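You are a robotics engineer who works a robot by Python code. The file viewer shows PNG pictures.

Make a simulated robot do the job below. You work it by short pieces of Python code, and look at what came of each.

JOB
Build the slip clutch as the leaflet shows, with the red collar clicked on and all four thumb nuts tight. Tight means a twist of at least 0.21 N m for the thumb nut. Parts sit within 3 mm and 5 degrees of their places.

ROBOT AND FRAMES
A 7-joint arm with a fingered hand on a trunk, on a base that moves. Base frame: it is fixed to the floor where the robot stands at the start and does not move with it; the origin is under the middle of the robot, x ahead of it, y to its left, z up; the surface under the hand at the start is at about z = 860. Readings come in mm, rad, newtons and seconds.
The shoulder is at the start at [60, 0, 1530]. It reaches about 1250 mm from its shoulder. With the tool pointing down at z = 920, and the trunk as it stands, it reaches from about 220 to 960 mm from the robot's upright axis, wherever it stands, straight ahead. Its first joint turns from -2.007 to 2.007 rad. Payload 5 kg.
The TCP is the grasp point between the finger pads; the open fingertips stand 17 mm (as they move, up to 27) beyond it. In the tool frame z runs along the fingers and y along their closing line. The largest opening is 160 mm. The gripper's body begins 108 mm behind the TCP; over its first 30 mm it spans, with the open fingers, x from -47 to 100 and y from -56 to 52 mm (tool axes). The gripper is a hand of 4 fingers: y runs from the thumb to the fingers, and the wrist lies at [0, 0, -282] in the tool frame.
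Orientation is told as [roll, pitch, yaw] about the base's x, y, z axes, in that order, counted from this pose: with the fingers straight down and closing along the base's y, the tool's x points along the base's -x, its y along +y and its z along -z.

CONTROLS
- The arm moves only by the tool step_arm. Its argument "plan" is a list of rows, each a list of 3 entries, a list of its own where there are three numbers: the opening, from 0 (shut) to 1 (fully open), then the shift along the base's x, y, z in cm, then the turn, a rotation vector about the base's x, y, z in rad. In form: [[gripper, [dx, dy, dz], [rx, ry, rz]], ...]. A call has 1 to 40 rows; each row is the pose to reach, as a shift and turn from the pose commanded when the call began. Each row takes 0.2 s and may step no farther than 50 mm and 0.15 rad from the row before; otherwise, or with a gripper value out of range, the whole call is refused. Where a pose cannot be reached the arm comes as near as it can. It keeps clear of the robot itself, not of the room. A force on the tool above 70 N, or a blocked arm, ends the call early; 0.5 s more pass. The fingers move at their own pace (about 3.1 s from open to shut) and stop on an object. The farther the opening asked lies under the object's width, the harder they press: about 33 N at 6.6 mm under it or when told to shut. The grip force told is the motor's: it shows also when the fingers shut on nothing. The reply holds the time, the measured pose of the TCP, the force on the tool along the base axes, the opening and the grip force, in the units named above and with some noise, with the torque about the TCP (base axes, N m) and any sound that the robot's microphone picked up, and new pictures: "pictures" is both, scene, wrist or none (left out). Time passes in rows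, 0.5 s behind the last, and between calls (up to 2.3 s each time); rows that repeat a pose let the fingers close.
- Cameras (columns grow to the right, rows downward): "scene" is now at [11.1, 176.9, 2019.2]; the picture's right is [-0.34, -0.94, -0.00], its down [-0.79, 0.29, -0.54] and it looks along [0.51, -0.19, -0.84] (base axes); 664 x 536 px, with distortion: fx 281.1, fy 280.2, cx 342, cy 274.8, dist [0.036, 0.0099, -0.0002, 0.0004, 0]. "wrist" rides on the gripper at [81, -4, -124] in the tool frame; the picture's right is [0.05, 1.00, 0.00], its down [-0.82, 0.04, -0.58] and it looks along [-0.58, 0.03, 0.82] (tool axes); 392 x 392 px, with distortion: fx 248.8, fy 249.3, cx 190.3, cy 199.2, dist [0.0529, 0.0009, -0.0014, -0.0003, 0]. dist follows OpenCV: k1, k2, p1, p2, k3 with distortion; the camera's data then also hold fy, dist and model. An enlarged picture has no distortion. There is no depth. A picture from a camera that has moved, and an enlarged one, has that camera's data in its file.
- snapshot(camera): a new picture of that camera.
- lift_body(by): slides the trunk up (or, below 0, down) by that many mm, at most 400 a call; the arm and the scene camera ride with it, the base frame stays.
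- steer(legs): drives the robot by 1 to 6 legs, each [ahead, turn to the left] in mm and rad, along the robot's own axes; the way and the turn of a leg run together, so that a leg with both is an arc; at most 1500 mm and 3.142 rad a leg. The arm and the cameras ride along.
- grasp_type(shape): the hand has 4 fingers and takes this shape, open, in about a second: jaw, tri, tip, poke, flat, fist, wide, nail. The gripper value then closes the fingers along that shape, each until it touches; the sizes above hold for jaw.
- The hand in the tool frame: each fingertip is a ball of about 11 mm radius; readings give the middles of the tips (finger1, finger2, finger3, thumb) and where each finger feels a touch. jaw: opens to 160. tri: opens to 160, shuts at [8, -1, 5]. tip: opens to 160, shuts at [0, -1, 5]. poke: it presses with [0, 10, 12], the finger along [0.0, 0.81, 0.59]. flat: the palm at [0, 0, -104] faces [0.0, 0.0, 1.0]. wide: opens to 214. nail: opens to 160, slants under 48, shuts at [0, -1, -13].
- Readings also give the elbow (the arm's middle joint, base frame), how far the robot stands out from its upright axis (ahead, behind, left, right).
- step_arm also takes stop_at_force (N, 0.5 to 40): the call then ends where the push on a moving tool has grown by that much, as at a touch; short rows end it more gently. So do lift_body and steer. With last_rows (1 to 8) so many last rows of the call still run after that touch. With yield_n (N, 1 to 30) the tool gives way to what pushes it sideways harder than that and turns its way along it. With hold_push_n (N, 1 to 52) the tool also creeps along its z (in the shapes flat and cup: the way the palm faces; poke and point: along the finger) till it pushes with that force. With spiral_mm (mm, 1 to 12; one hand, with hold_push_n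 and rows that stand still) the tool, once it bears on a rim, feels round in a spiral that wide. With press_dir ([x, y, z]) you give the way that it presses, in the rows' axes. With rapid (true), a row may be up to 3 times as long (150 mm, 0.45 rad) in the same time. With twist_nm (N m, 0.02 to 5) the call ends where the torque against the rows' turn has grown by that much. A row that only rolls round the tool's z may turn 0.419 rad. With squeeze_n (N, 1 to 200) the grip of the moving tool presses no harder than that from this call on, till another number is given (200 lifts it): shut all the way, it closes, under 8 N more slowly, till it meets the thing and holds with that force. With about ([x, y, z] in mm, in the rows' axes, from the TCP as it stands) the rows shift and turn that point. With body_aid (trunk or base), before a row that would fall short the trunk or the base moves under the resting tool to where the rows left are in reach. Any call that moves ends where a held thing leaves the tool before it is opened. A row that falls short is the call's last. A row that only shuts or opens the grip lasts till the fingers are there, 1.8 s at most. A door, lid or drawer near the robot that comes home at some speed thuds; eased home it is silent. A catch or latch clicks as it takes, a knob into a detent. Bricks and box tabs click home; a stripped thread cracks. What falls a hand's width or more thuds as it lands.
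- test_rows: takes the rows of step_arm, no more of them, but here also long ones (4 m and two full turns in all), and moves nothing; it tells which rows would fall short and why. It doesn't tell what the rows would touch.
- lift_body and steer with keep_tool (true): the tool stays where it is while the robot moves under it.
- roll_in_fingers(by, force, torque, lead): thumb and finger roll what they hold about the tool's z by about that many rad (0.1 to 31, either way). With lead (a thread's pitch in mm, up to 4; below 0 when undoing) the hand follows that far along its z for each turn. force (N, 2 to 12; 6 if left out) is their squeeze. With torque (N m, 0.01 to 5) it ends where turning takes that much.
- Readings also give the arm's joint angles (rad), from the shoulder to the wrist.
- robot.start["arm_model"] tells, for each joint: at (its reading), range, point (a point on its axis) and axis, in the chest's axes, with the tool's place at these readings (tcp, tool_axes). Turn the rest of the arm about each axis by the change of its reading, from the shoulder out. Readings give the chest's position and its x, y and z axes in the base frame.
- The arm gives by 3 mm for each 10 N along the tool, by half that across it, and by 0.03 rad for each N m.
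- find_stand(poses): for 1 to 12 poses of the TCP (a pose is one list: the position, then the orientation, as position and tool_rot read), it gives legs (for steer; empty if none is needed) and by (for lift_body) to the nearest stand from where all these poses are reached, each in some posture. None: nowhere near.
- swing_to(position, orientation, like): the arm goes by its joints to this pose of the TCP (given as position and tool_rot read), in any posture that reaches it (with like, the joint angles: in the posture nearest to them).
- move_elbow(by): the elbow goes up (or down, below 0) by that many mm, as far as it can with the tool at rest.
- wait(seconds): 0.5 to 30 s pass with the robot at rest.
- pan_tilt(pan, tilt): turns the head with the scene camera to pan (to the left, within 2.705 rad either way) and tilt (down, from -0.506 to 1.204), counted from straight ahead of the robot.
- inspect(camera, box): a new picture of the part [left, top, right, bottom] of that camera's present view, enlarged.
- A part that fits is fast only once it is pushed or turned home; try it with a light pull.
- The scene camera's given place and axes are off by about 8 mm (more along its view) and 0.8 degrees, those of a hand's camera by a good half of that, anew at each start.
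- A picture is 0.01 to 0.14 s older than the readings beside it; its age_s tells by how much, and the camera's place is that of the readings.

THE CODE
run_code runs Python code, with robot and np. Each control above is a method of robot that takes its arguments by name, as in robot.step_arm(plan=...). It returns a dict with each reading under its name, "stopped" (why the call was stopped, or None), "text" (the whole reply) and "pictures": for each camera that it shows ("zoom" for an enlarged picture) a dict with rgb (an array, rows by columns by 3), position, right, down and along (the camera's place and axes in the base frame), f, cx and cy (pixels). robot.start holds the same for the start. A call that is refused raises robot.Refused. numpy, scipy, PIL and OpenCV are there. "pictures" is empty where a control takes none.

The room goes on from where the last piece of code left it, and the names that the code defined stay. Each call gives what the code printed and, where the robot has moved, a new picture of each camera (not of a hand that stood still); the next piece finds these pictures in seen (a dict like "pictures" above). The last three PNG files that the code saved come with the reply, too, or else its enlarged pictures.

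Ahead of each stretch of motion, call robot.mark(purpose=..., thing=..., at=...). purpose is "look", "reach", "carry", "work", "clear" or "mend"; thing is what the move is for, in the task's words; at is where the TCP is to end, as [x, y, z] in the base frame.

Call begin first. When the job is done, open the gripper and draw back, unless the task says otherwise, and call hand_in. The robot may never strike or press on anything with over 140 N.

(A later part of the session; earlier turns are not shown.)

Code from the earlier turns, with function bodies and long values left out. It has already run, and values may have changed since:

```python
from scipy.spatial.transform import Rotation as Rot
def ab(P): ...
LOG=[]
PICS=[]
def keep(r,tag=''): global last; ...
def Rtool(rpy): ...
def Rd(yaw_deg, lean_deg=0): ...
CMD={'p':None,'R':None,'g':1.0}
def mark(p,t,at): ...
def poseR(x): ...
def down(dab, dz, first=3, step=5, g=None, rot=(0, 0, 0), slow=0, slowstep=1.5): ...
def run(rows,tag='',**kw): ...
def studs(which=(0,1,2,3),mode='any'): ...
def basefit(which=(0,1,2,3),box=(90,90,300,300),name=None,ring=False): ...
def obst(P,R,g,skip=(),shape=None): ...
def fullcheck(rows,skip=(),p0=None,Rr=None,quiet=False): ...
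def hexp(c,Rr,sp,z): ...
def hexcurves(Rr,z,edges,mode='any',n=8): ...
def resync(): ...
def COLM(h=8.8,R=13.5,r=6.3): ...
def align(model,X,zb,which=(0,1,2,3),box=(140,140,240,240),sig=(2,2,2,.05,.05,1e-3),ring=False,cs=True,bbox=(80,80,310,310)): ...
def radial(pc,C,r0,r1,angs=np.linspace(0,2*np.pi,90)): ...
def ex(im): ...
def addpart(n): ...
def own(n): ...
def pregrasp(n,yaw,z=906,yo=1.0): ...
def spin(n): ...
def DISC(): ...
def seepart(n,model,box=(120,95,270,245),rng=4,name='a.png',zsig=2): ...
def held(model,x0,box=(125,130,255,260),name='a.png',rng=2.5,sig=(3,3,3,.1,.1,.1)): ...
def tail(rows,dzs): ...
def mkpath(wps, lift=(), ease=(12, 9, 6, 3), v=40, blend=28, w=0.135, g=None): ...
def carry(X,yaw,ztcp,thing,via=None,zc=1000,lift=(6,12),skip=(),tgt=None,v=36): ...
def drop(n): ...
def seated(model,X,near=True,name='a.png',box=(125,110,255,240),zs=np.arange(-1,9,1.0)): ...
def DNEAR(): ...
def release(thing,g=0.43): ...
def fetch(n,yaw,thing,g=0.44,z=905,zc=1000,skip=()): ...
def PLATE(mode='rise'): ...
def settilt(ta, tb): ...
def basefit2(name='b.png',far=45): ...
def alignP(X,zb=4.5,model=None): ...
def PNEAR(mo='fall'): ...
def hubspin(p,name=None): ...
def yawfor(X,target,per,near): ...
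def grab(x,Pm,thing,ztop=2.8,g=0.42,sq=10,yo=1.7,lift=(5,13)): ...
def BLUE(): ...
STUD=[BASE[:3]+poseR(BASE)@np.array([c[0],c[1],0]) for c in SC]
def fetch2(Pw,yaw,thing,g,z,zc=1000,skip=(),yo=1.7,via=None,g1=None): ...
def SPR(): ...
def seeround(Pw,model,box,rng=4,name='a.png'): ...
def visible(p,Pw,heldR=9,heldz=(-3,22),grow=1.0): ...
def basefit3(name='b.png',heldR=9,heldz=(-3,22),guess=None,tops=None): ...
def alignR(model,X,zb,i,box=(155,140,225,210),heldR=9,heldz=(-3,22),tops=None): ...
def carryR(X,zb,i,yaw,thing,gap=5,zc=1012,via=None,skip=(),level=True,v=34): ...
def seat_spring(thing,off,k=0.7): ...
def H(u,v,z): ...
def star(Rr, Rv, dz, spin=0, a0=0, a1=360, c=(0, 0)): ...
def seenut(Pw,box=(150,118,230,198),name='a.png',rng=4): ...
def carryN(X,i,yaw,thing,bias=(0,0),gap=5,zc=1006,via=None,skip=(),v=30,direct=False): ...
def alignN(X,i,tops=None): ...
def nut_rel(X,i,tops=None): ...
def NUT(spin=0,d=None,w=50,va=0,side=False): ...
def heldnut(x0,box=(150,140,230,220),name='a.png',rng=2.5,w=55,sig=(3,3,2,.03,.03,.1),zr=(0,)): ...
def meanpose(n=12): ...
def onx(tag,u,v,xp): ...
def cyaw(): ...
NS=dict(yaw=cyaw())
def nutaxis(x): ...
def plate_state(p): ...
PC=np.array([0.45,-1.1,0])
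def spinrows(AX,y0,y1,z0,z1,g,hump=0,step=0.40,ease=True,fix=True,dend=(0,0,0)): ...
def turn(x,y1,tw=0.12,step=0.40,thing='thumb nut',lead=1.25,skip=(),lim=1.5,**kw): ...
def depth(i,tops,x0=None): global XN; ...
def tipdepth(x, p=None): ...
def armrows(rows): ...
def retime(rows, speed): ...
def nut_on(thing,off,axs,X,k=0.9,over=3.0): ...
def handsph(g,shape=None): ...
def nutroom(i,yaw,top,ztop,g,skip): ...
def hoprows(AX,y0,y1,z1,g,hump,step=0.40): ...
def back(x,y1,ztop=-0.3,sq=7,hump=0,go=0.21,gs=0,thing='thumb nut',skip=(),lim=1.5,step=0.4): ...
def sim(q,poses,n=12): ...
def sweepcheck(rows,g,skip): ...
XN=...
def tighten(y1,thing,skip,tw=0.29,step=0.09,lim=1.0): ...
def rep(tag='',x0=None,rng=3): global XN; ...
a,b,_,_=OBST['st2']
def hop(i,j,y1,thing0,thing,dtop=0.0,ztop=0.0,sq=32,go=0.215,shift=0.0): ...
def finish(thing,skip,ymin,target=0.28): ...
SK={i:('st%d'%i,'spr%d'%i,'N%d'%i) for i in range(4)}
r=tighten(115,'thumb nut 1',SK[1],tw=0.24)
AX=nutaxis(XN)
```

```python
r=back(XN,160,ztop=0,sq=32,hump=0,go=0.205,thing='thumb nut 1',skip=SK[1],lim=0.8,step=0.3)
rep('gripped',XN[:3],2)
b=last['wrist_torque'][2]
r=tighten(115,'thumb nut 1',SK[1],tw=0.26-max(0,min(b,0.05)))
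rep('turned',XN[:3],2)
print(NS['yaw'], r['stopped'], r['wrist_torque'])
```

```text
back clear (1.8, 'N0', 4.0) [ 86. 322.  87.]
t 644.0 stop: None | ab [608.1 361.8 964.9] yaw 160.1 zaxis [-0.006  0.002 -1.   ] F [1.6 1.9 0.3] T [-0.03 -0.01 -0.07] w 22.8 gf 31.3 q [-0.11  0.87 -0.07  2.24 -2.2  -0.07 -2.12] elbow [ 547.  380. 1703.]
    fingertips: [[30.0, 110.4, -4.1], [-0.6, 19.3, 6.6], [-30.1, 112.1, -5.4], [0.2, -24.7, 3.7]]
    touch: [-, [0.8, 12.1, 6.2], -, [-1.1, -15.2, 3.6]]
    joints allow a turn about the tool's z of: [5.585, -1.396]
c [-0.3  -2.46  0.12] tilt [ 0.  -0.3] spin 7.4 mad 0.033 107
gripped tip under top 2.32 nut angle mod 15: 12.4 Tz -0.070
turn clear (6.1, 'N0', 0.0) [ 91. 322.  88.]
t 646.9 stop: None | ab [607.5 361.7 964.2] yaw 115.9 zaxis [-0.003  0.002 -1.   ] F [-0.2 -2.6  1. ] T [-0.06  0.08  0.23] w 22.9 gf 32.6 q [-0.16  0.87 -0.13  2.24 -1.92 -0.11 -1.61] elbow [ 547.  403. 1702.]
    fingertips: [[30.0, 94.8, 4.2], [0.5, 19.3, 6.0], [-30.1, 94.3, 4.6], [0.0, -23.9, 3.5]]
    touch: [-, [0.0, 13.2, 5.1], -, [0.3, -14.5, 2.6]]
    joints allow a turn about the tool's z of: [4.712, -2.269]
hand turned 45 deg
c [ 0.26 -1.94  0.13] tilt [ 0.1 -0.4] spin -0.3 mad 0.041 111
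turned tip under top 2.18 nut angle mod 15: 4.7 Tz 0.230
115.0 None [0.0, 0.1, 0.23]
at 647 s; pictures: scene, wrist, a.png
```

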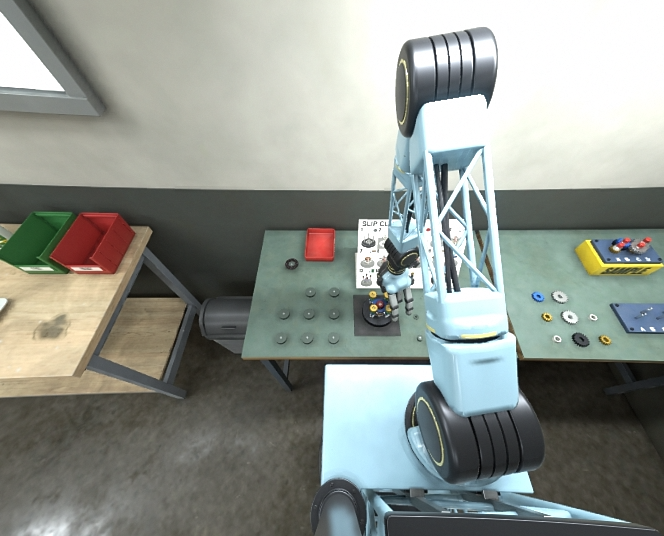

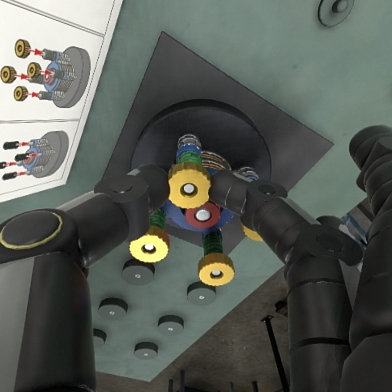

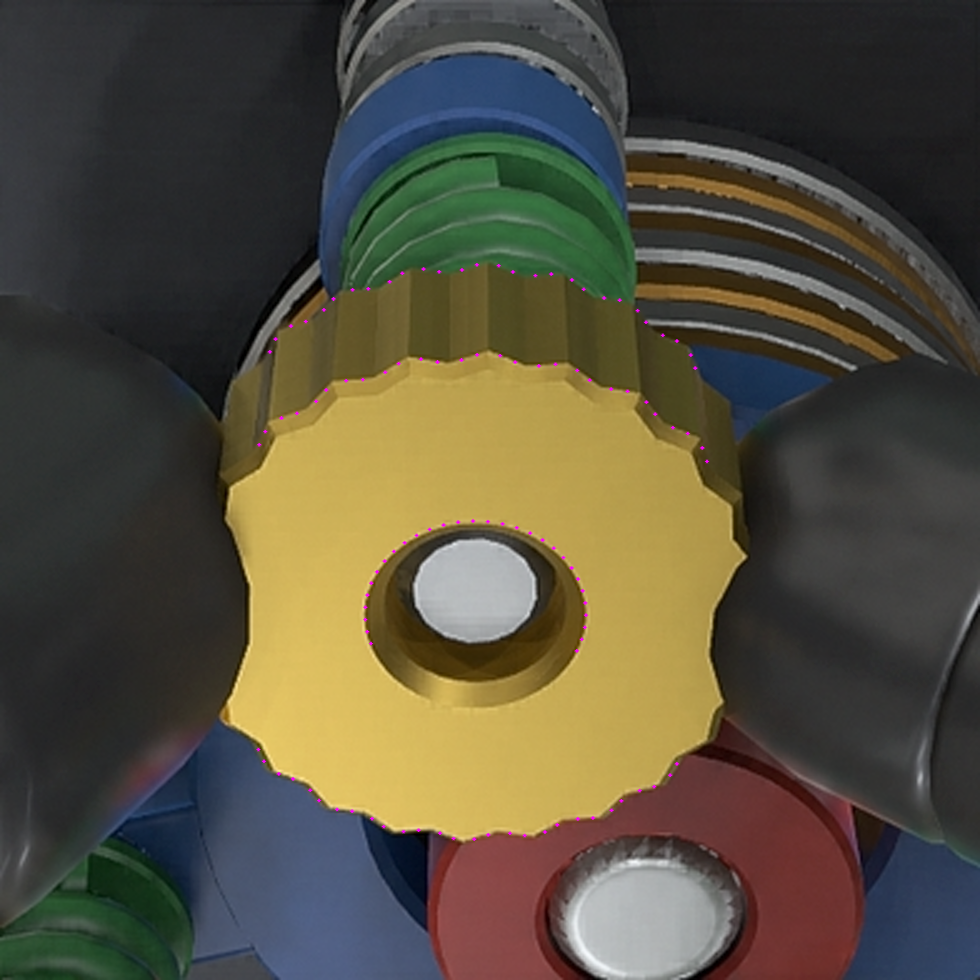

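```python
AX=nutaxis(XN);p0=CMD['p']
for y1 in (110,105,100,95):
    A=np.radians(NS['yaw']-y1);rows=[]
    for t in np.linspace(0,1,5)[1:]:
        Rz=Rot.from_rotvec([0,0,-A*t]);P=AX+Rz.apply(p0-AX)
        rows.append([0,[float(v) for v in (P-p0)/10],[0,0,float(-A*t)]])
    print(y1,sweepcheck(rows,0.14,SK[1]))
```

```text
110 ((4.1, 'N2', 4.0), array([ 89.563, 354.704,  87.925]))
105 ((2.7, 'N2', 4.0), array([ 88.192, 353.144,  87.925]))
100 ((1.6, 'N2', 4.0), array([ 87.175, 351.987,  87.925]))
95 ((0.9, 'N2', 4.0), array([ 86.52 , 351.241,  87.925]))
at 647 s; pictures: none, as the robot has not moved
```

```python
T1=finish('thumb nut 1',SK[1],99)
print(T1,NS['yaw'])
```

```text
turn clear (4.1, 'N2', 2.0) [ 90. 355.  88.]
t 647.6 stop: None | ab [607.4 361.6 964.3] yaw 111.0 zaxis [-0.004  0.005 -1.   ] F [ 1.6  1.2 -0.6] T [-0.06  0.01  0.23] w 22.9 gf 31.5 q [-0.18  0.87 -0.15  2.24 -1.88 -0.12 -1.56] elbow [ 545.  406. 1704.]
    fingertips: [[30.0, 94.8, 4.2], [0.3, 18.3, 5.2], [-30.1, 94.3, 4.6], [0.0, -23.9, 3.5]]
    touch: [-, [-0.4, 12.2, 4.3], -, [1.0, -15.2, 3.1]]
    joints allow a turn about the tool's z of: [4.712, -2.269]
hand turned 5 deg
torque [0.23, 0.25]
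c [ 0.24 -2.18  0.33] tilt [ 0.2 -0.4] spin 13.8 mad 0.033 112
turned tip under top 2.15 nut angle mod 15: 8.8 Tz 0.250
turn clear (2.6, 'N2', 2.0) [ 88. 353.  88.]
t 648.9 stop: None | ab [607.4 361.6 964.3] yaw 105.5 zaxis [-0.002  0.008 -1.   ] F [1.9 1.8 0.2] T [0.   0.09 0.25] w 22.9 gf 31.8 q [-0.18  0.87 -0.15  2.24 -1.84 -0.13 -1.51] elbow [ 545.  406. 1704.]
    fingertips: [[30.0, 94.8, 4.2], [-0.7, 19.9, 6.0], [-30.1, 94.3, 4.6], [0.0, -23.9, 3.5]]
    touch: [-, [0.4, 12.6, 6.2], -, [-0.8, -15.4, 3.7]]
    joints allow a turn about the tool's z of: [4.538, -2.443]
hand turned 5 deg
torque [0.25, 0.24]
c [ 0.27 -2.09  0.31] tilt [ 0.  -0.2] spin 12.9 mad 0.031 117
turned tip under top 2.13 nut angle mod 15: 12.9 Tz 0.240
turn clear (1.5, 'N2', 2.0) [ 87. 352.  88.]
t 650.0 stop: None | ab [607.5 361.5 964. ] yaw 100.8 zaxis [ 0.006  0.004 -1.   ] F [1.1 3.9 1.9] T [0.   0.05 0.25] w 23.2 gf 31.9 q [-0.17  0.87 -0.14  2.25 -1.79 -0.12 -1.47] elbow [ 546.  406. 1702.]
    fingertips: [[30.0, 94.8, 4.2], [0.3, 20.7, 4.6], [-30.1, 94.3, 4.6], [0.0, -23.9, 3.5]]
    touch: [-, [-0.6, 13.3, 5.1], -, [0.1, -15.0, 3.0]]
    joints allow a turn about the tool's z of: [4.538, -2.443]
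hand turned 5 deg
torque [0.25, 0.26]
c [ 0.19 -2.08  0.07] tilt [-0.2 -0.3] spin 12.6 mad 0.032 117
turned tip under top 2.11 nut angle mod 15: 2.6 Tz 0.260
None 100.0
at 651 s; pictures: scene, wrist, a.png
```

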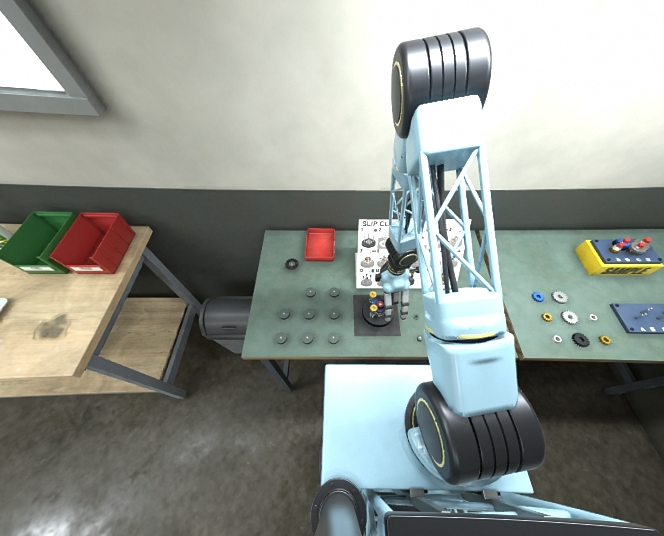

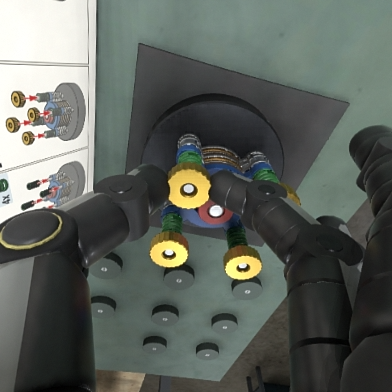

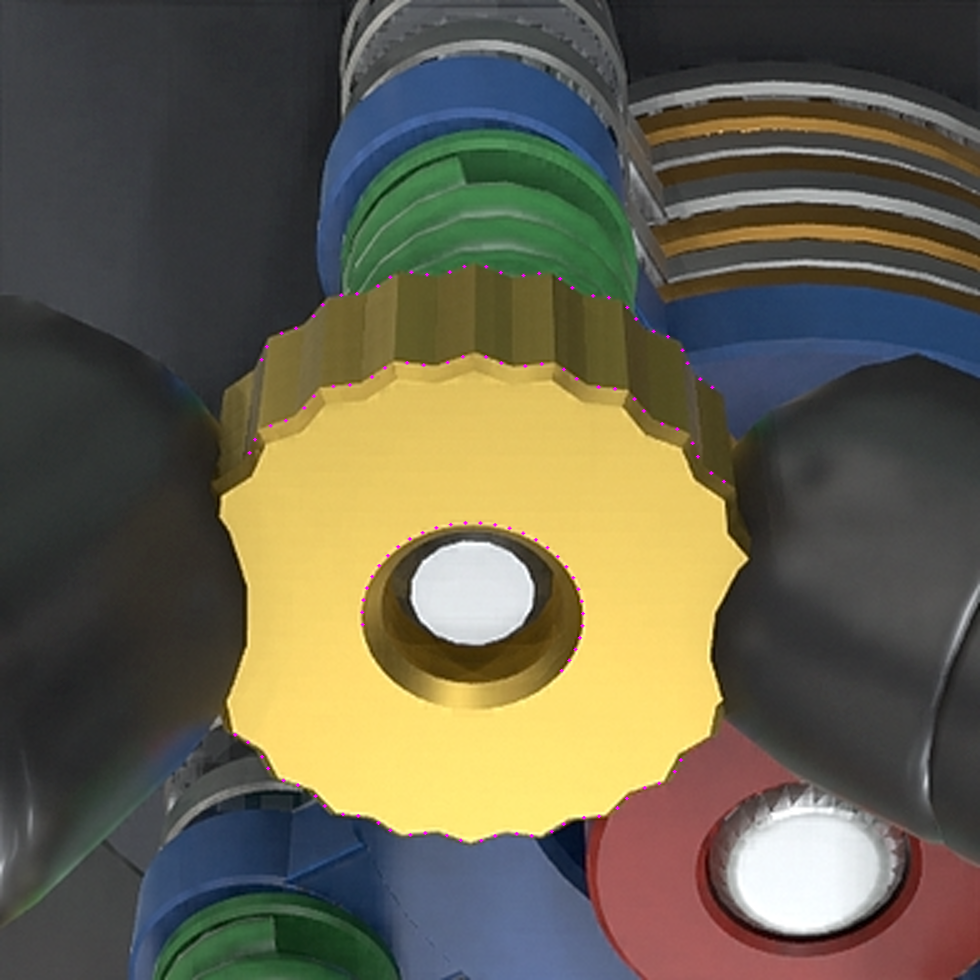

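```python
r=back(XN,140,ztop=0,sq=32,hump=0,go=0.2,thing='thumb nut 1',skip=SK[1],lim=-0.3,step=0.3) if False else None
AX=nutaxis(XN)
for go in (0.19,0.2,0.205):
    sp=hoprows(AX,NS['yaw'],140,AX[2],go,0,0.3);print(go,sweepcheck(sp,go,SK[1]),sweepcheck([[go,[0,0,0],[0,0,0]]],go,SK[1]))
```

```text
0.19 ((-1.1, 'N2', 0.0), array([ 85.462, 334.803,  87.801])) ((-1.1, 'N2', 0.0), array([ 85.462, 351.032,  87.873]))
0.2 ((-1.7, 'N2', 0.0), array([ 84.771, 334.803,  87.801])) ((-1.7, 'N2', 0.0), array([ 84.771, 350.246,  87.873]))
0.205 ((-2.1, 'N2', 0.0), array([ 84.426, 334.803,  87.801])) ((-2.1, 'N2', 0.0), array([ 84.426, 349.853,  87.873]))
at 651 s; pictures: none, as the robot has not moved
```

```python
AX=nutaxis(XN);p0=CMD['p'].copy();y0=NS['yaw']
def rowat(g,y,off=np.zeros(3),own=False):
    R=Rd(y)
    P=(AX+Rot.from_rotvec([0,0,np.radians(y-y0)]).apply(p0-AX)) if own else AX-R@PC
    P=P+R@off;P[2]=p0[2]-(0 if own else 0.6)
    return [g,[float(v) for v in (P-p0)/10],[float(v) for v in Rot.from_matrix(R@CMD['R'].T).as_rotvec()]]
rows=[rowat(0,108,own=True),rowat(0.195,108,own=True),rowat(0.195,116),rowat(0.195,132),rowat(0.195,140),rowat(0,140)]
print(np.array([r_[1] for r_ in rows])*10)
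s0=(CMD['p'].copy(),CMD['R'].copy(),XN.copy())
# clearance of the open part, starting from the unwound pose
CMD['p']=p0+np.array(rows[0][1])*10;CMD['R']=Rd(108)
sub=[[g,[float(v) for v in np.array(s)-np.array(rows[0][1])],[0,0,float(rv[2]-rows[0][2][2])]] for g,s,rv in rows[1:]]
print(sweepcheck(sub,0.195,SK[1]))
CMD['p'],CMD['R']=s0[0],s0[1]
```

```text
[[-0.115 -0.103  0.   ]
 [-0.115 -0.103  0.   ]
 [-0.345 -0.277 -0.6  ]
 [-0.47  -0.584 -0.6  ]
 [-0.499 -0.747 -0.6  ]
 [-0.499 -0.747 -0.6  ]]
((1.1, 'N2', 0.0), array([ 86.376, 334.803,  87.273]))
at 651 s; pictures: none, as the robot has not moved
```

```python
mark('work','thumb nut 1',p0+np.array(rows[-1][1])*10)
r=run(rows,'thumb nut 1 back',squeeze_n=32);NS['yaw']=140
rep('gripped',XN[:3],2)
b=last['wrist_torque'][2]
r=tighten(112,'thumb nut 1',SK[1],tw=0.31-max(-0.03,min(b,0.06)),step=0.07)
rep('turned',XN[:3],2)
print(NS['yaw'], r['stopped'], r['wrist_torque'])
```

```text
t 653.8 stop: None | ab [608.5 361.5 964.5] yaw 139.9 zaxis [-0.001 -0.    -1.   ] F [-0.   0.2 -0.4] T [-0.    0.04 -0.08] w 24.4 gf 32.7 q [-0.12  0.87 -0.09  2.24 -2.09 -0.08 -1.87] elbow [ 549.  390. 1702.]
    fingertips: [[29.5, 110.7, -4.1], [0.0, 18.6, 4.9], [-30.3, 108.9, -4.2], [0.0, -23.9, 3.5]]
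    touch: [-, [0.6, 11.6, 5.6], -, [-0.8, -15.4, 2.8]]
    joints allow a turn about the tool's z of: [5.236, -1.745]
c [-0.22 -2.32 -0.23] tilt [-0.1 -0.4] spin 4.9 mad 0.048 117
gripped tip under top 2.13 nut angle mod 15: 14.9 Tz -0.080
turn clear (4.4, 'N2', 7.0) [ 90. 335.  87.]
t 656.3 stop: None | ab [606.4 362.  964.1] yaw 112.9 zaxis [-0.005  0.005 -1.   ] F [0.3 1.7 0.9] T [-0.03  0.06  0.29] w 25.0 gf 32.7 q [-0.17  0.87 -0.14  2.24 -1.87 -0.12 -1.6 ] elbow [ 547.  407. 1703.]
    fingertips: [[29.5, 98.7, 2.3], [0.0, 18.6, 4.9], [-30.1, 94.9, 4.5], [0.0, -23.9, 3.5]]
    touch: [-, [-0.3, 13.0, 4.8], -, [1.2, -14.6, 2.6]]
    joints allow a turn about the tool's z of: [4.712, -2.269]
hand turned 28 deg
c [ 0.12 -2.21 -0.4 ] tilt [ 0.2 -0.3] spin 11.1 mad 0.033 118
turned tip under top 2.06 nut angle mod 15: 4.1 Tz 0.290
112.0 None [0.01, 0.06, 0.29]
at 656 s; pictures: scene, wrist, a.png
```

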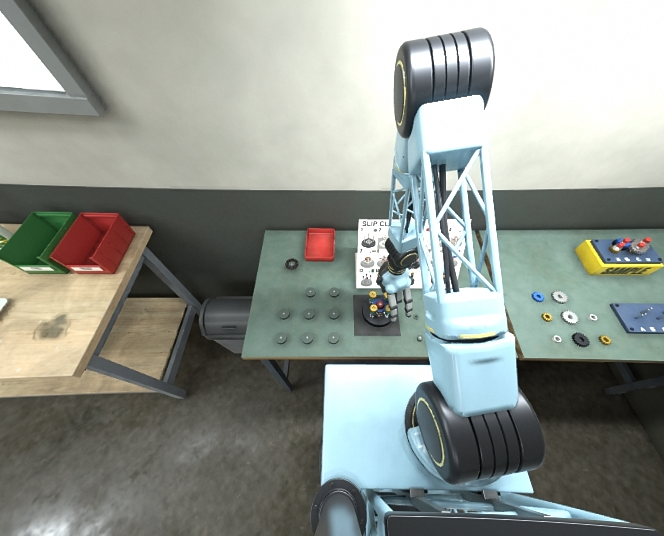

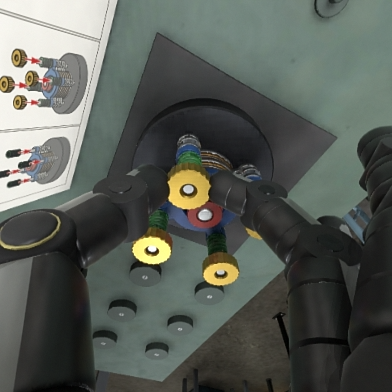

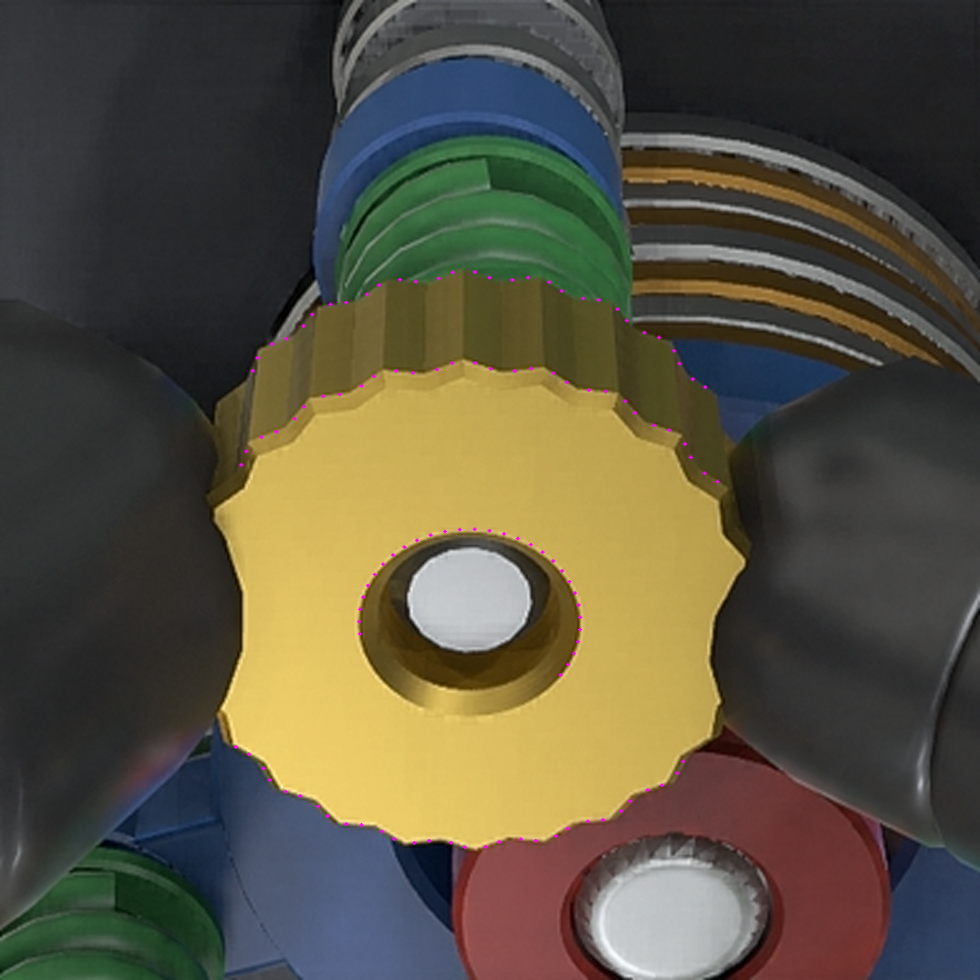

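```python
print(NS['yaw'],nutaxis(XN),STUD[0]-STUD[1])
r=hop(1,0,60,'thumb nut 1','thumb nut 3',dtop=0.1,ztop=-0.5,go=0.2)
rep('gripped')
```

```text
112.0 [704.907 -40.016 964.173] [32.221 46.496  0.   ]
14 clear (2.3, 'N2', 0.0) (1.1, 'N1', 0.0) [ 87. 349.  87.]
every row is in reach
t 657.3 stop: None | ab [607.5 361.7 964.6] yaw 112.2 zaxis [-0.001  0.003 -1.   ] F [ 0.4  0.4 -0.4] T [ 0.   -0.04 -0.01] w 32.9 gf 0.0 q [-0.17  0.87 -0.14  2.24 -1.87 -0.12 -1.59] elbow [ 544.  405. 1704.]
    mean force: [0.69, 0.86, 0.94]
    fingertips: [[29.5, 98.7, 2.3], [-0.2, 23.0, 4.7], [-30.1, 94.9, 4.5], [-0.2, -27.7, 3.1]]
    joints allow a turn about the tool's z of: [4.712, -2.269]
t 661.7 stop: None | ab [608.2 419.7 964.3] yaw 60.2 zaxis [ 0.001  0.003 -1.   ] F [ 1.4 -1.4  0.2] T [ 0.01  0.03 -0.03] w 23.7 gf 32.3 q [-0.49  0.91 -0.36  2.23 -1.66 -0.28 -0.71] elbow [ 521.  527. 1690.]
    mean force: [0.42, -0.63, -0.12]
    fingertips: [[30.5, 112.9, -5.1], [-0.1, 19.3, 4.4], [-29.6, 113.0, -5.1], [-0.3, -24.6, 3.0]]
    touch: [-, [-0.6, 12.8, 4.9], -, [-0.5, -14.9, 2.4]]
    joints allow a turn about the tool's z of: [3.665, -3.316]
c [-0.61 -2.36 -0.54] tilt [ 0.1 -0.3] spin 2.8 mad 0.039 115
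gripped tip under top 2.28 nut angle mod 15: 2.8 Tz -0.030
at 662 s; pictures: scene, wrist, a.png
```

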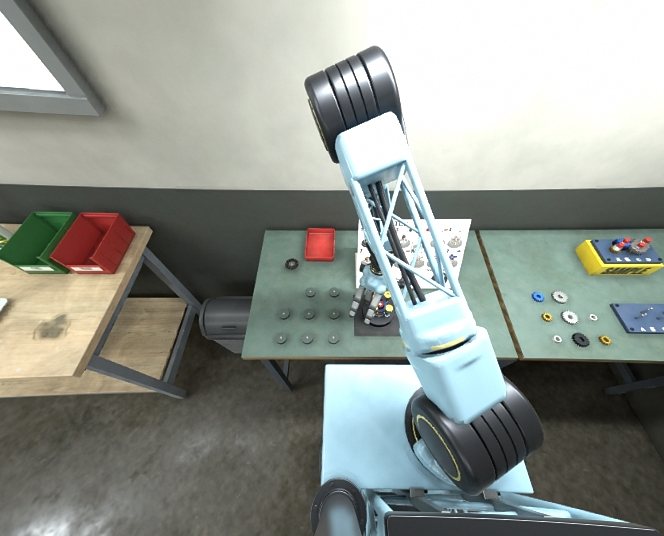

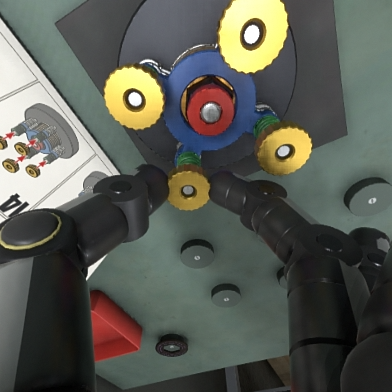

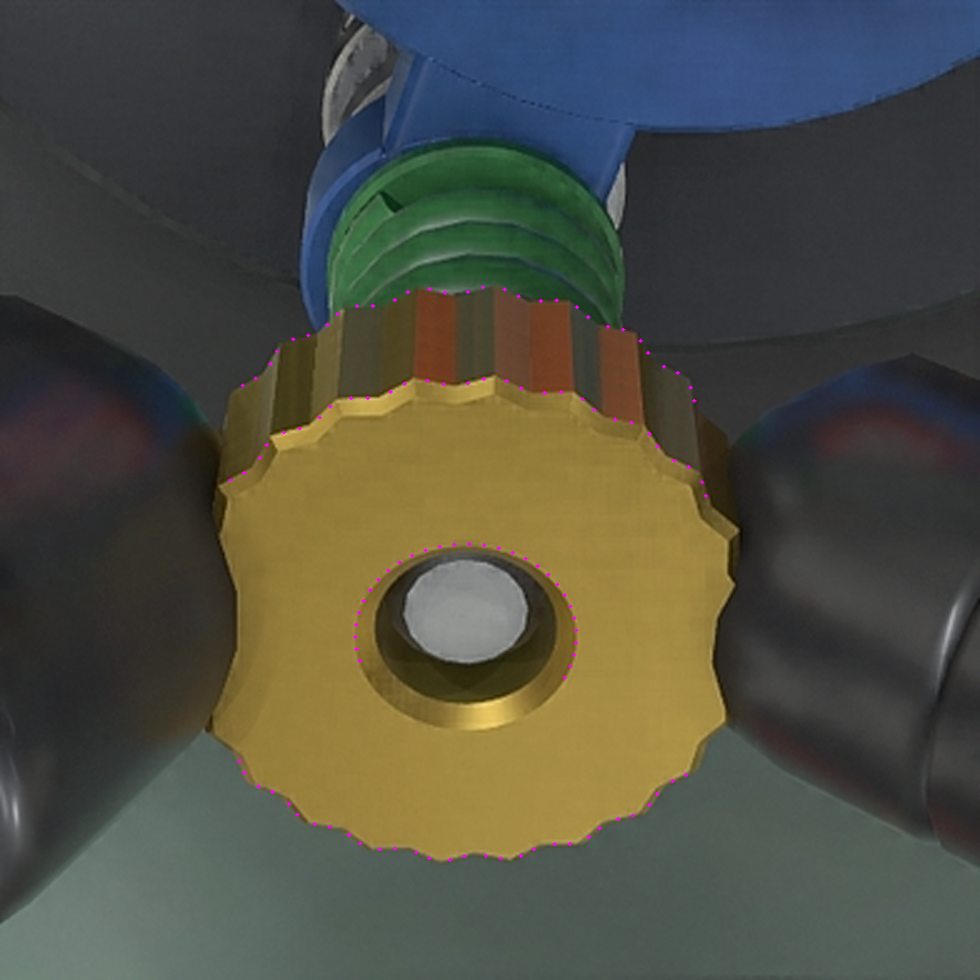

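```python
r=tighten(47,'thumb nut 3',SK[0],tw=0.36,step=0.06)
rep('turned',XN[:3],2)
print(NS['yaw'], r['stopped'], r['wrist_torque'], r['wrist_force'])
```

```text
turn clear (7.2, 'N3', 0.0) [ 92. 357.  87.]
t 662.9 stop: None | ab [608.4 420.  964.4] yaw 47.1 zaxis [ 0.005  0.005 -1.   ] F [ 2.6 -2.2  0. ] T [0.01 0.03 0.11] w 23.5 gf 31.4 q [-0.5   0.91 -0.37  2.23 -1.64 -0.29 -0.49] elbow [ 516.  532. 1688.]
    fingertips: [[29.8, 94.3, 3.7], [-0.1, 19.3, 4.4], [-30.8, 95.6, 4.6], [-0.3, -24.6, 3.0]]
    touch: [-, [0.0, 11.6, 5.1], -, [0.1, -15.1, 2.3]]
    joints allow a turn about the tool's z of: [3.491, -3.491]
hand turned 13 deg
c [-0.56 -2.38 -0.41] tilt [ 0.1 -0.1] spin 0.6 mad 0.04 112
turned tip under top 2.26 nut angle mod 15: 13.6 Tz 0.110
46.99999999999998 None [0.03, 0.02, 0.11] [0.9, -3.3, 0.0]
at 663 s; pictures: scene, wrist, a.png
```

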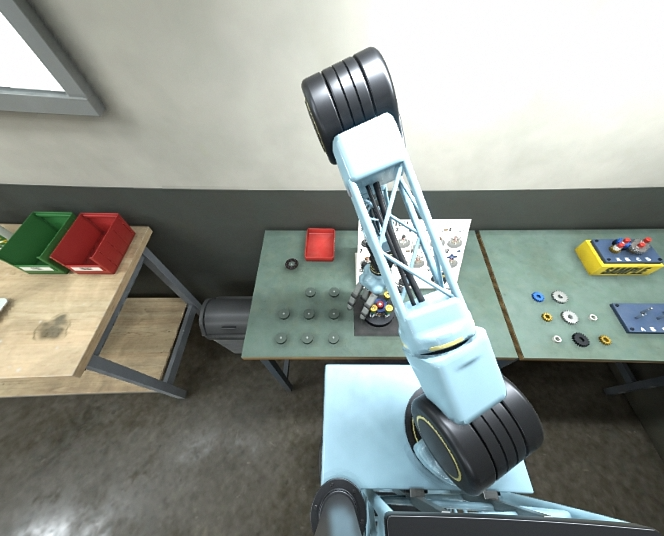

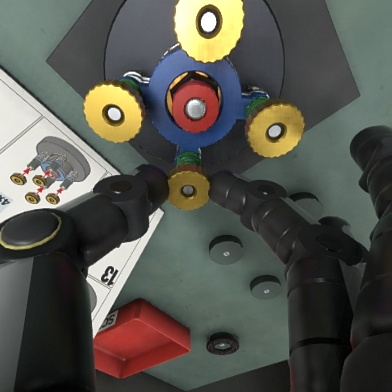

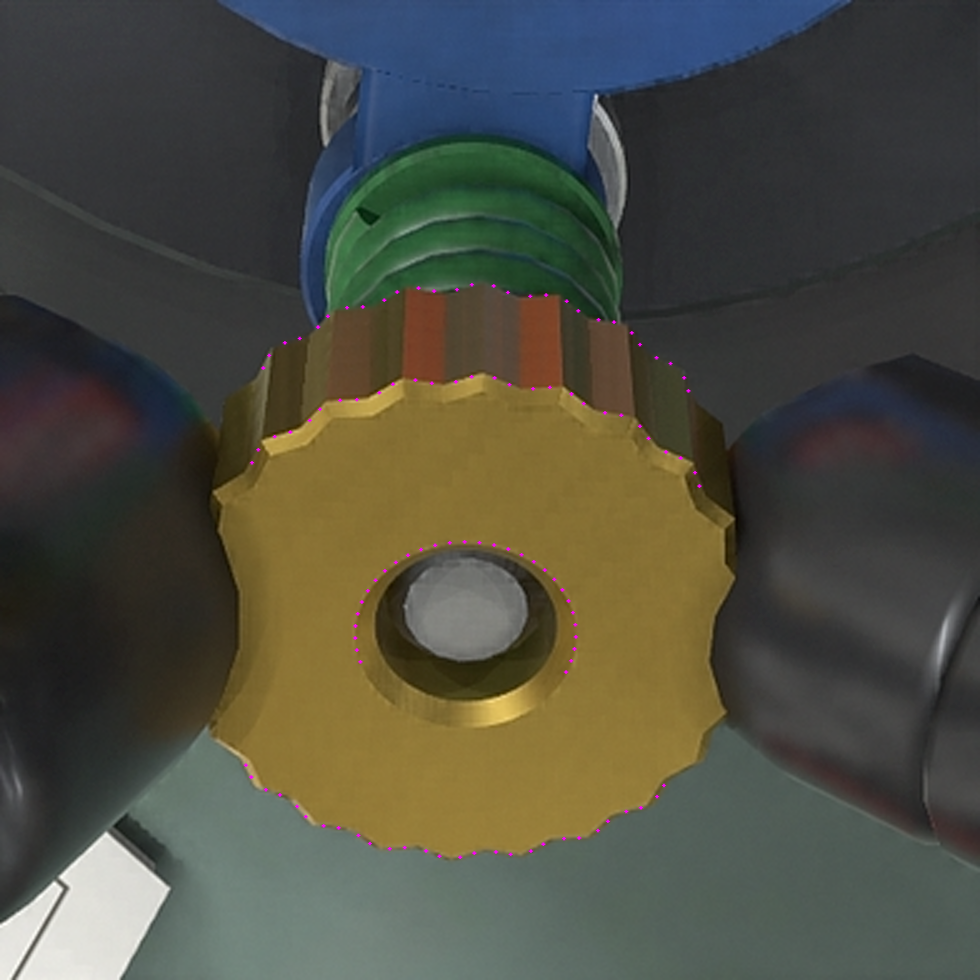

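```python
for tag,r_ in LOG[-75:]:
    if 'position' not in r_: continue
    R_=Rtool(r_['tool_rot']);
    yy=None
    a_=ab(np.array(r_['position']))
    print('%7.1f %-22s ab %s yawraw %6.1f Tz %5.2f F %s gf %4.1f %s'%(r_['time_s'],tag,np.round(a_,1),np.degrees(r_['tool_rot'][2])+34.2,r_['wrist_torque'][2],r_['wrist_force'],r_['gripper_force'],'STOP' if r_.get('stopped') else ''), r_.get('sound',''))
print(len(PICS),[ (t,c,r_['time_s']) for t,c,p,r_ in PICS[-12:]])
```

```text
ab [954.  321.9 960.3] yawraw   -0.0 Tz  0.00 F [-1.0, -0.2, -0.1] gf  2.8  
  455.0 nut3 carry             ab [609.2 421.4 987.1] yawraw  134.9 Tz  0.01 F [0.0, 0.6, 0.2] gf  2.9  
  457.3 thumb nut 3 on         ab [608.1 421.3 973.1] yawraw  134.9 Tz -0.01 F [-0.8, 0.3, -0.7] gf  4.2 STOP 
  460.6 thumb nut 3 back       ab [608.5 418.3 971.1] yawraw  155.4 Tz  0.00 F [0.5, -0.6, 0.5] gf  5.9  
  463.5 thumb nut 3 turn       ab [610.4 419.6 969.8] yawraw  -54.6 Tz  0.04 F [-0.5, 0.8, -0.1] gf  6.2  
  469.0 thumb nut 3 back       ab [609.7 418.5 972.1] yawraw  155.3 Tz  0.02 F [0.7, 0.1, -0.3] gf  5.7  
  472.0 thumb nut 3 turn       ab [609.2 417.8 970.3] yawraw  -54.9 Tz  0.00 F [0.0, 1.0, 0.6] gf  5.5  
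  477.4 thumb nut 3 back       ab [608.1 419.1 970.3] yawraw  155.6 Tz  0.02 F [0.1, 0.0, 0.6] gf  5.9  
  480.4 thumb nut 3 turn       ab [611.8 419.3 969.5] yawraw  -54.9 Tz  0.02 F [-2.7, 3.0, -0.3] gf  5.9  
  485.7 thumb nut 3 back       ab [610.2 419.2 969.1] yawraw  155.4 Tz  0.00 F [-0.3, -1.1, 1.3] gf  6.4  
  488.7 thumb nut 3 turn       ab [609.5 419.  968.4] yawraw  -54.8 Tz -0.02 F [-0.5, 0.9, -0.5] gf  6.3  
  494.1 thumb nut 3 back       ab [608.3 419.  966.9] yawraw  155.5 Tz  0.02 F [-0.1, -0.2, 0.8] gf  6.2  
  497.0 thumb nut 3 turn       ab [611.9 416.7 966.9] yawraw  -54.8 Tz  0.01 F [-1.9, 1.7, 0.1] gf  6.4  
  502.3 thumb nut 3 back       ab [608.1 419.  967.8] yawraw  155.5 Tz  0.02 F [1.7, 0.2, -1.1] gf  5.7  
  505.2 thumb nut 3 turn       ab [608.9 419.7 967.3] yawraw  -54.8 Tz  0.02 F [-0.6, 0.3, 0.2] gf  5.5  
  510.3 thumb nut 3 back       ab [610.6 418.4 967.7] yawraw  155.6 Tz  0.02 F [1.1, 1.2, -0.1] gf  8.2  
  513.5 thumb nut 3 turn       ab [609.1 420.3 967.2] yawraw  -49.7 Tz  0.07 F [-2.9, -0.4, 2.7] gf  8.4  
  516.2 nut3 clear             ab [ 609.2  419.2 1002.6] yawraw  -49.7 Tz  0.02 F [-0.5, 0.1, 0.2] gf  0.0  
  518.9 elbow                  ab [ 609.5  418.1 1002.3] yawraw  -49.7 Tz -0.01 F [-0.7, 0.1, 0.5] gf  0.1  
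  523.7 nut4 pre               ab [488.8 -10.1 902.9] yawraw   85.2 Tz -0.04 F [0.2, -0.4, 0.0] gf  0.1  
  526.6 thumb nut 4 grip       ab [491.   -9.3 890. ] yawraw   85.2 Tz  0.04 F [-0.1, 0.4, -0.6] gf  5.6  
  531.2 nut4 carry             ab [553.  364.1 987.1] yawraw  205.2 Tz  0.00 F [0.6, -0.5, -0.1] gf  6.1  
  533.9 thumb nut 4 on         ab [551.3 363.6 972.1] yawraw  205.2 Tz -0.01 F [0.3, 1.6, -2.0] gf  5.3 STOP 
  536.4 thumb nut 4 turn       ab [551.1 363.6 973.1] yawraw   23.1 Tz  0.04 F [0.3, 1.3, 0.8] gf  6.5  
  541.3 thumb nut 4 back       ab [551.3 363.2 969.3] yawraw  208.3 Tz -0.03 F [-0.4, 1.3, 0.4] gf  5.5  
  543.8 thumb nut 4 turn       ab [552.7 363.5 970. ] yawraw   23.1 Tz  0.03 F [-1.1, -1.9, 0.5] gf  6.3  
  548.8 thumb nut 4 back       ab [551.8 361.  969.7] yawraw  208.5 Tz  0.03 F [-0.9, -0.8, -1.0] gf  6.4  
  551.4 thumb nut 4 turn       ab [551.2 365.2 970.9] yawraw   23.1 Tz  0.04 F [-1.2, -0.8, 0.1] gf  5.9  
  556.4 thumb nut 4 back       ab [551.9 363.  969.6] yawraw  208.4 Tz -0.02 F [-1.0, -0.8, 1.6] gf  5.6  
  559.0 thumb nut 4 turn       ab [551.8 364.3 968.5] yawraw   23.0 Tz  0.04 F [0.9, 0.1, 1.5] gf  5.8  
  563.9 thumb nut 4 back       ab [551.6 361.1 969. ] yawraw  206.3 Tz -0.03 F [0.0, 0.0, -0.3] gf  5.5  
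  566.4 thumb nut 4 turn       ab [552.1 365.  967.1] yawraw   24.2 Tz  0.03 F [-2.3, -0.2, 0.0] gf  5.5  
  571.2 thumb nut 4 back       ab [551.4 361.8 967.4] yawraw  206.3 Tz -0.01 F [-0.4, -0.9, -0.3] gf  6.1  
  573.8 thumb nut 4 turn       ab [551.7 364.2 968.3] yawraw   24.0 Tz  0.03 F [-0.9, -1.3, 0.9] gf  5.8  
  578.6 thumb nut 4 back       ab [551.7 362.3 967.6] yawraw  206.3 Tz -0.01 F [0.0, -0.1, -0.8] gf  5.6  
  581.2 thumb nut 4 turn       ab [551.2 365.2 967.4] yawraw   24.4 Tz -0.04 F [0.9, 0.5, 0.7] gf  6.0  
  586.2 thumb nut 4 back       ab [551.9 361.7 967.4] yawraw  206.4 Tz  0.00 F [-0.1, -0.4, 0.5] gf  7.6  
  589.0 thumb nut 4 turn       ab [552.1 364.5 966.3] yawraw   24.2 Tz  0.06 F [-0.5, -0.3, 0.7] gf  8.0  
  594.1 thumb nut 4 back       ab [552.2 363.  965.1] yawraw  155.3 Tz -0.07 F [-0.7, -0.3, -0.2] gf 31.7  
  601.0 thumb nut 4 tighten    ab [551.3 362.5 964.6] yawraw   54.0 Tz  0.21 F [-0.3, 0.1, 0.1] gf 32.4 STOP 
  602.0 thumb nut 4 tighten    ab [551.3 362.5 964.6] yawraw   51.9 Tz  0.16 F [-0.5, -0.9, -1.0] gf 32.1 STOP 
  604.0 thumb nut 4 tighten    ab [551.5 362.7 964.6] yawraw   38.1 Tz  0.35 F [-0.6, 0.0, -0.5] gf 32.5  
  604.5 read                   ab [551.4 362.6 964.6] yawraw   38.1 Tz  0.36 F [0.0, 0.5, 0.1] gf 31.9  
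  605.0 read                   ab [551.4 362.6 964.6] yawraw   38.1 Tz  0.35 F [0.2, -0.1, -0.3] gf 32.0  
  606.5 thumb nut 4 open       ab [551.5 362.6 964.7] yawraw   37.6 Tz  0.05 F [-0.1, 0.1, 0.0] gf  0.1  
  610.3 thumb nut 3 hop        ab [608.4 420.  965.3] yawraw   65.5 Tz  0.07 F [1.4, -0.8, 0.2] gf 32.2  
  613.3 thumb nut 3 tighten    ab [609.6 420.  963.7] yawraw   27.2 Tz  0.13 F [0.1, 0.1, 0.8] gf 31.9 STOP 
  614.6 thumb nut 3 tighten    ab [609.6 420.  963.4] yawraw   22.8 Tz  0.32 F [0.0, -0.3, 2.4] gf 31.4  
  615.1 read                   ab [609.7 420.  963.5] yawraw   22.8 Tz  0.31 F [0.2, -0.3, 3.1] gf 32.3  
  616.6 thumb nut 3 open       ab [610.1 419.5 962.8] yawraw   22.2 Tz  0.01 F [1.0, 0.4, 0.2] gf  0.0  
  621.1 thumb nut 2 hop        ab [551.3 419.1 962.6] yawraw   64.2 Tz  0.05 F [-0.4, 1.0, 0.3] gf 32.6  
  622.1 thumb nut 2 tighten    ab [551.5 418.  963.5] yawraw   57.3 Tz  0.00 F [-3.4, -1.7, 0.4] gf 31.5 STOP 
  622.8 thumb nut 2 tighten    ab [550.9 417.2 963.1] yawraw   52.6 Tz  0.13 F [-6.9, -1.5, 0.3] gf 31.7  
  623.3 read                   ab [550.9 417.1 963.1] yawraw   52.6 Tz  0.11 F [-6.3, -2.1, 0.1] gf 32.2  
  623.9 thumb nut 2 tighten    ab [549.1 416.6 963. ] yawraw   47.8 Tz  0.19 F [-6.9, -1.6, 0.1] gf 32.1  
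  624.4 read                   ab [549.1 416.7 962.9] yawraw   47.8 Tz  0.16 F [-8.1, -2.3, -0.6] gf 32.3  
  625.0 thumb nut 2 tighten    ab [548.8 416.7 962.9] yawraw   43.1 Tz  0.26 F [-9.5, -2.9, 0.1] gf 32.1  
  625.5 read                   ab [548.8 416.9 963.1] yawraw   42.7 Tz  0.31 F [-9.8, -1.6, 0.0] gf 32.4  
  627.8 thumb nut 2 open       ab [548.7 416.1 961.5] yawraw   43.3 Tz  0.00 F [-0.5, -0.8, -0.2] gf  0.1  
  637.0 thumb nut 1 hop        ab [608.3 361.6 963.4] yawraw  200.4 Tz  0.03 F [0.2, -0.3, 0.4] gf 31.9  
  640.7 thumb nut 1 tighten    ab [608.1 361.6 963.2] yawraw  115.6 Tz  0.11 F [1.8, 2.0, -0.5] gf 31.6  
  644.0 thumb nut 1 back       ab [608.1 361.8 964.9] yawraw  160.4 Tz -0.07 F [2.4, 0.7, 0.3] gf 31.3  
  646.9 thumb nut 1 tighten    ab [607.5 361.7 964.2] yawraw  116.1 Tz  0.23 F [-1.6, -2.1, 1.0] gf 32.6  
  647.6 thumb nut 1 tighten    ab [607.4 361.6 964.3] yawraw  111.2 Tz  0.23 F [2.0, 0.1, -0.6] gf 31.5  
  648.1 read                   ab [607.4 361.6 964.3] yawraw  111.0 Tz  0.25 F [3.6, -0.9, -0.4] gf 32.6  
  648.9 thumb nut 1 tighten    ab [607.4 361.6 964.3] yawraw  105.8 Tz  0.25 F [2.6, 0.4, 0.2] gf 31.8  
  649.4 read                   ab [607.5 361.7 964.3] yawraw  105.9 Tz  0.24 F [1.0, 1.7, 0.1] gf 31.3  
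  650.0 thumb nut 1 tighten    ab [607.5 361.5 964. ] yawraw  101.0 Tz  0.25 F [3.1, 2.6, 1.9] gf 31.9  
  650.5 read                   ab [607.4 361.8 964. ] yawraw  100.8 Tz  0.26 F [2.2, 0.4, 1.2] gf 32.3  
  653.8 thumb nut 1 back       ab [608.5 361.5 964.5] yawraw  140.1 Tz -0.08 F [0.1, 0.2, -0.4] gf 32.7  
  656.3 thumb nut 1 tighten    ab [606.4 362.  964.1] yawraw  113.2 Tz  0.29 F [1.2, 1.3, 0.9] gf 32.7  
  657.3 thumb nut 1 open       ab [607.5 361.7 964.6] yawraw  112.5 Tz -0.01 F [0.6, 0.1, -0.4] gf  0.0  
  661.7 thumb nut 3 hop        ab [608.2 419.7 964.3] yawraw   60.4 Tz -0.03 F [0.4, -2.0, 0.2] gf 32.3  
  662.9 thumb nut 3 tighten    ab [608.4 420.  964.4] yawraw   47.3 Tz  0.11 F [0.9, -3.3, 0.0] gf 31.4  
5 [('start', 'scene', 0.0), ('start', 'wrist', 0.0), ('drive1', 'scene', 4.5), ('drive2', 'scene', 8.3), ('head', 'scene', 9.5)]
at 663 s; pictures: none, as the robot has not moved
```

```python
r=tighten(20,'thumb nut 3',SK[0],tw=0.24,step=0.07)
rep('turned',XN[:3],2)
print(NS['yaw'], r['stopped'], r['wrist_torque'], r['wrist_force'])
```

```text
turn clear (5.9, 'N1', 7.0) [ 94. 357.  87.]
t 664.6 stop: None | ab [608.3 419.9 964. ] yaw 20.4 zaxis [ 0.     0.002 -1.   ] F [ 0.3 -2.9  0. ] T [0.06 0.06 0.21] w 23.5 gf 32.2 q [-0.54  0.92 -0.4   2.23 -1.65 -0.32 -0.01] elbow [ 518.  545. 1681.]
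    fingertips: [[29.8, 94.3, 3.7], [-0.1, 19.3, 4.4], [-30.8, 95.6, 4.6], [-0.3, -24.6, 3.0]]
    touch: [-, [-0.2, 11.4, 4.8], -, [0.1, -14.8, 3.5]]
    joints allow a turn about the tool's z of: [2.967, -4.014]
hand turned 27 deg
c [-0.47 -2.38 -0.23] tilt [ 0.  -0.4] spin 13.8 mad 0.041 114
turned tip under top 2.14 nut angle mod 15: 8.8 Tz 0.210
19.999999999999996 None [0.08, 0.02, 0.21] [-1.4, -2.6, 0.0]
at 665 s; pictures: scene, wrist, a.png
```

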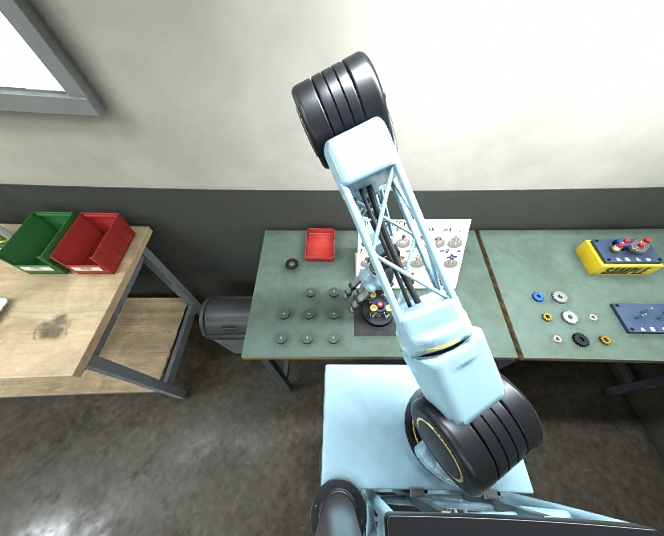

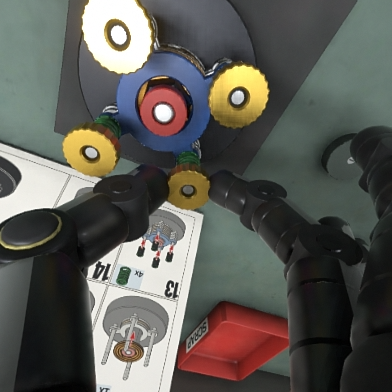

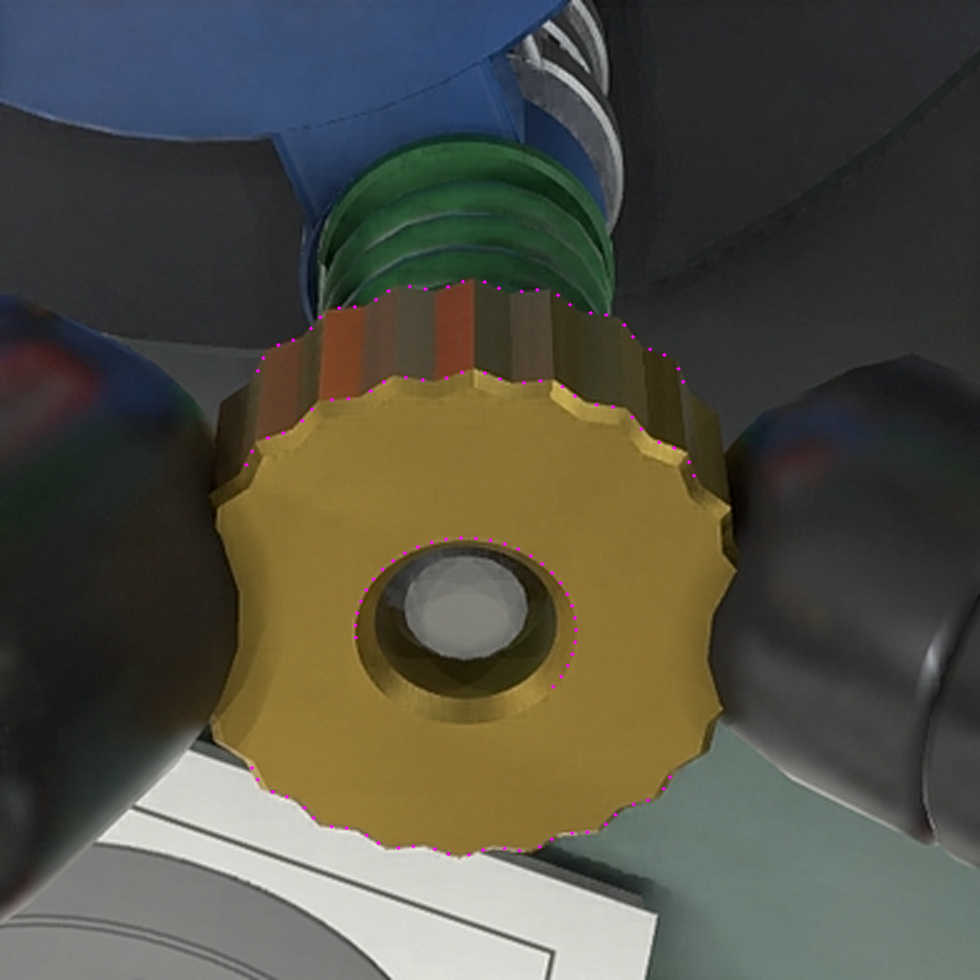

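```python
r=tighten(-6,'thumb nut 3',SK[0],tw=0.15,step=0.06)
rep('turned',XN[:3],2)
print(NS['yaw'], r['stopped'], r['wrist_torque'], r['wrist_force'])
```

```text
turn clear (2.7, 'N1', 6.25) [ 84. 360.  87.]
t 666.8 stop: None | ab [608.8 420.  963.6] yaw -5.7 zaxis [ 0.     0.001 -1.   ] F [-0.9 -0.8 -0.6] T [0.06 0.02 0.27] w 23.5 gf 31.9 q [-0.56  0.93 -0.43  2.23 -1.64 -0.34  0.44] elbow [ 515.  552. 1680.]
    fingertips: [[29.8, 94.3, 3.7], [-0.1, 19.3, 4.4], [-30.8, 95.6, 4.6], [-0.3, -24.6, 3.0]]
    touch: [-, [0.7, 12.4, 5.5], -, [1.0, -15.0, 3.3]]
    joints allow a turn about the tool's z of: [2.443, -4.538]
hand turned 26 deg
c [-0.51 -2.16 -0.61] tilt [ 0.5 -0.4] spin 11.7 mad 0.034 119
turned tip under top 2.07 nut angle mod 15: 2.7 Tz 0.270
-6.0000000000000036 None [0.06, -0.02, 0.27] [-1.2, -0.1, -0.6]
at 667 s; pictures: scene, wrist, a.png
```

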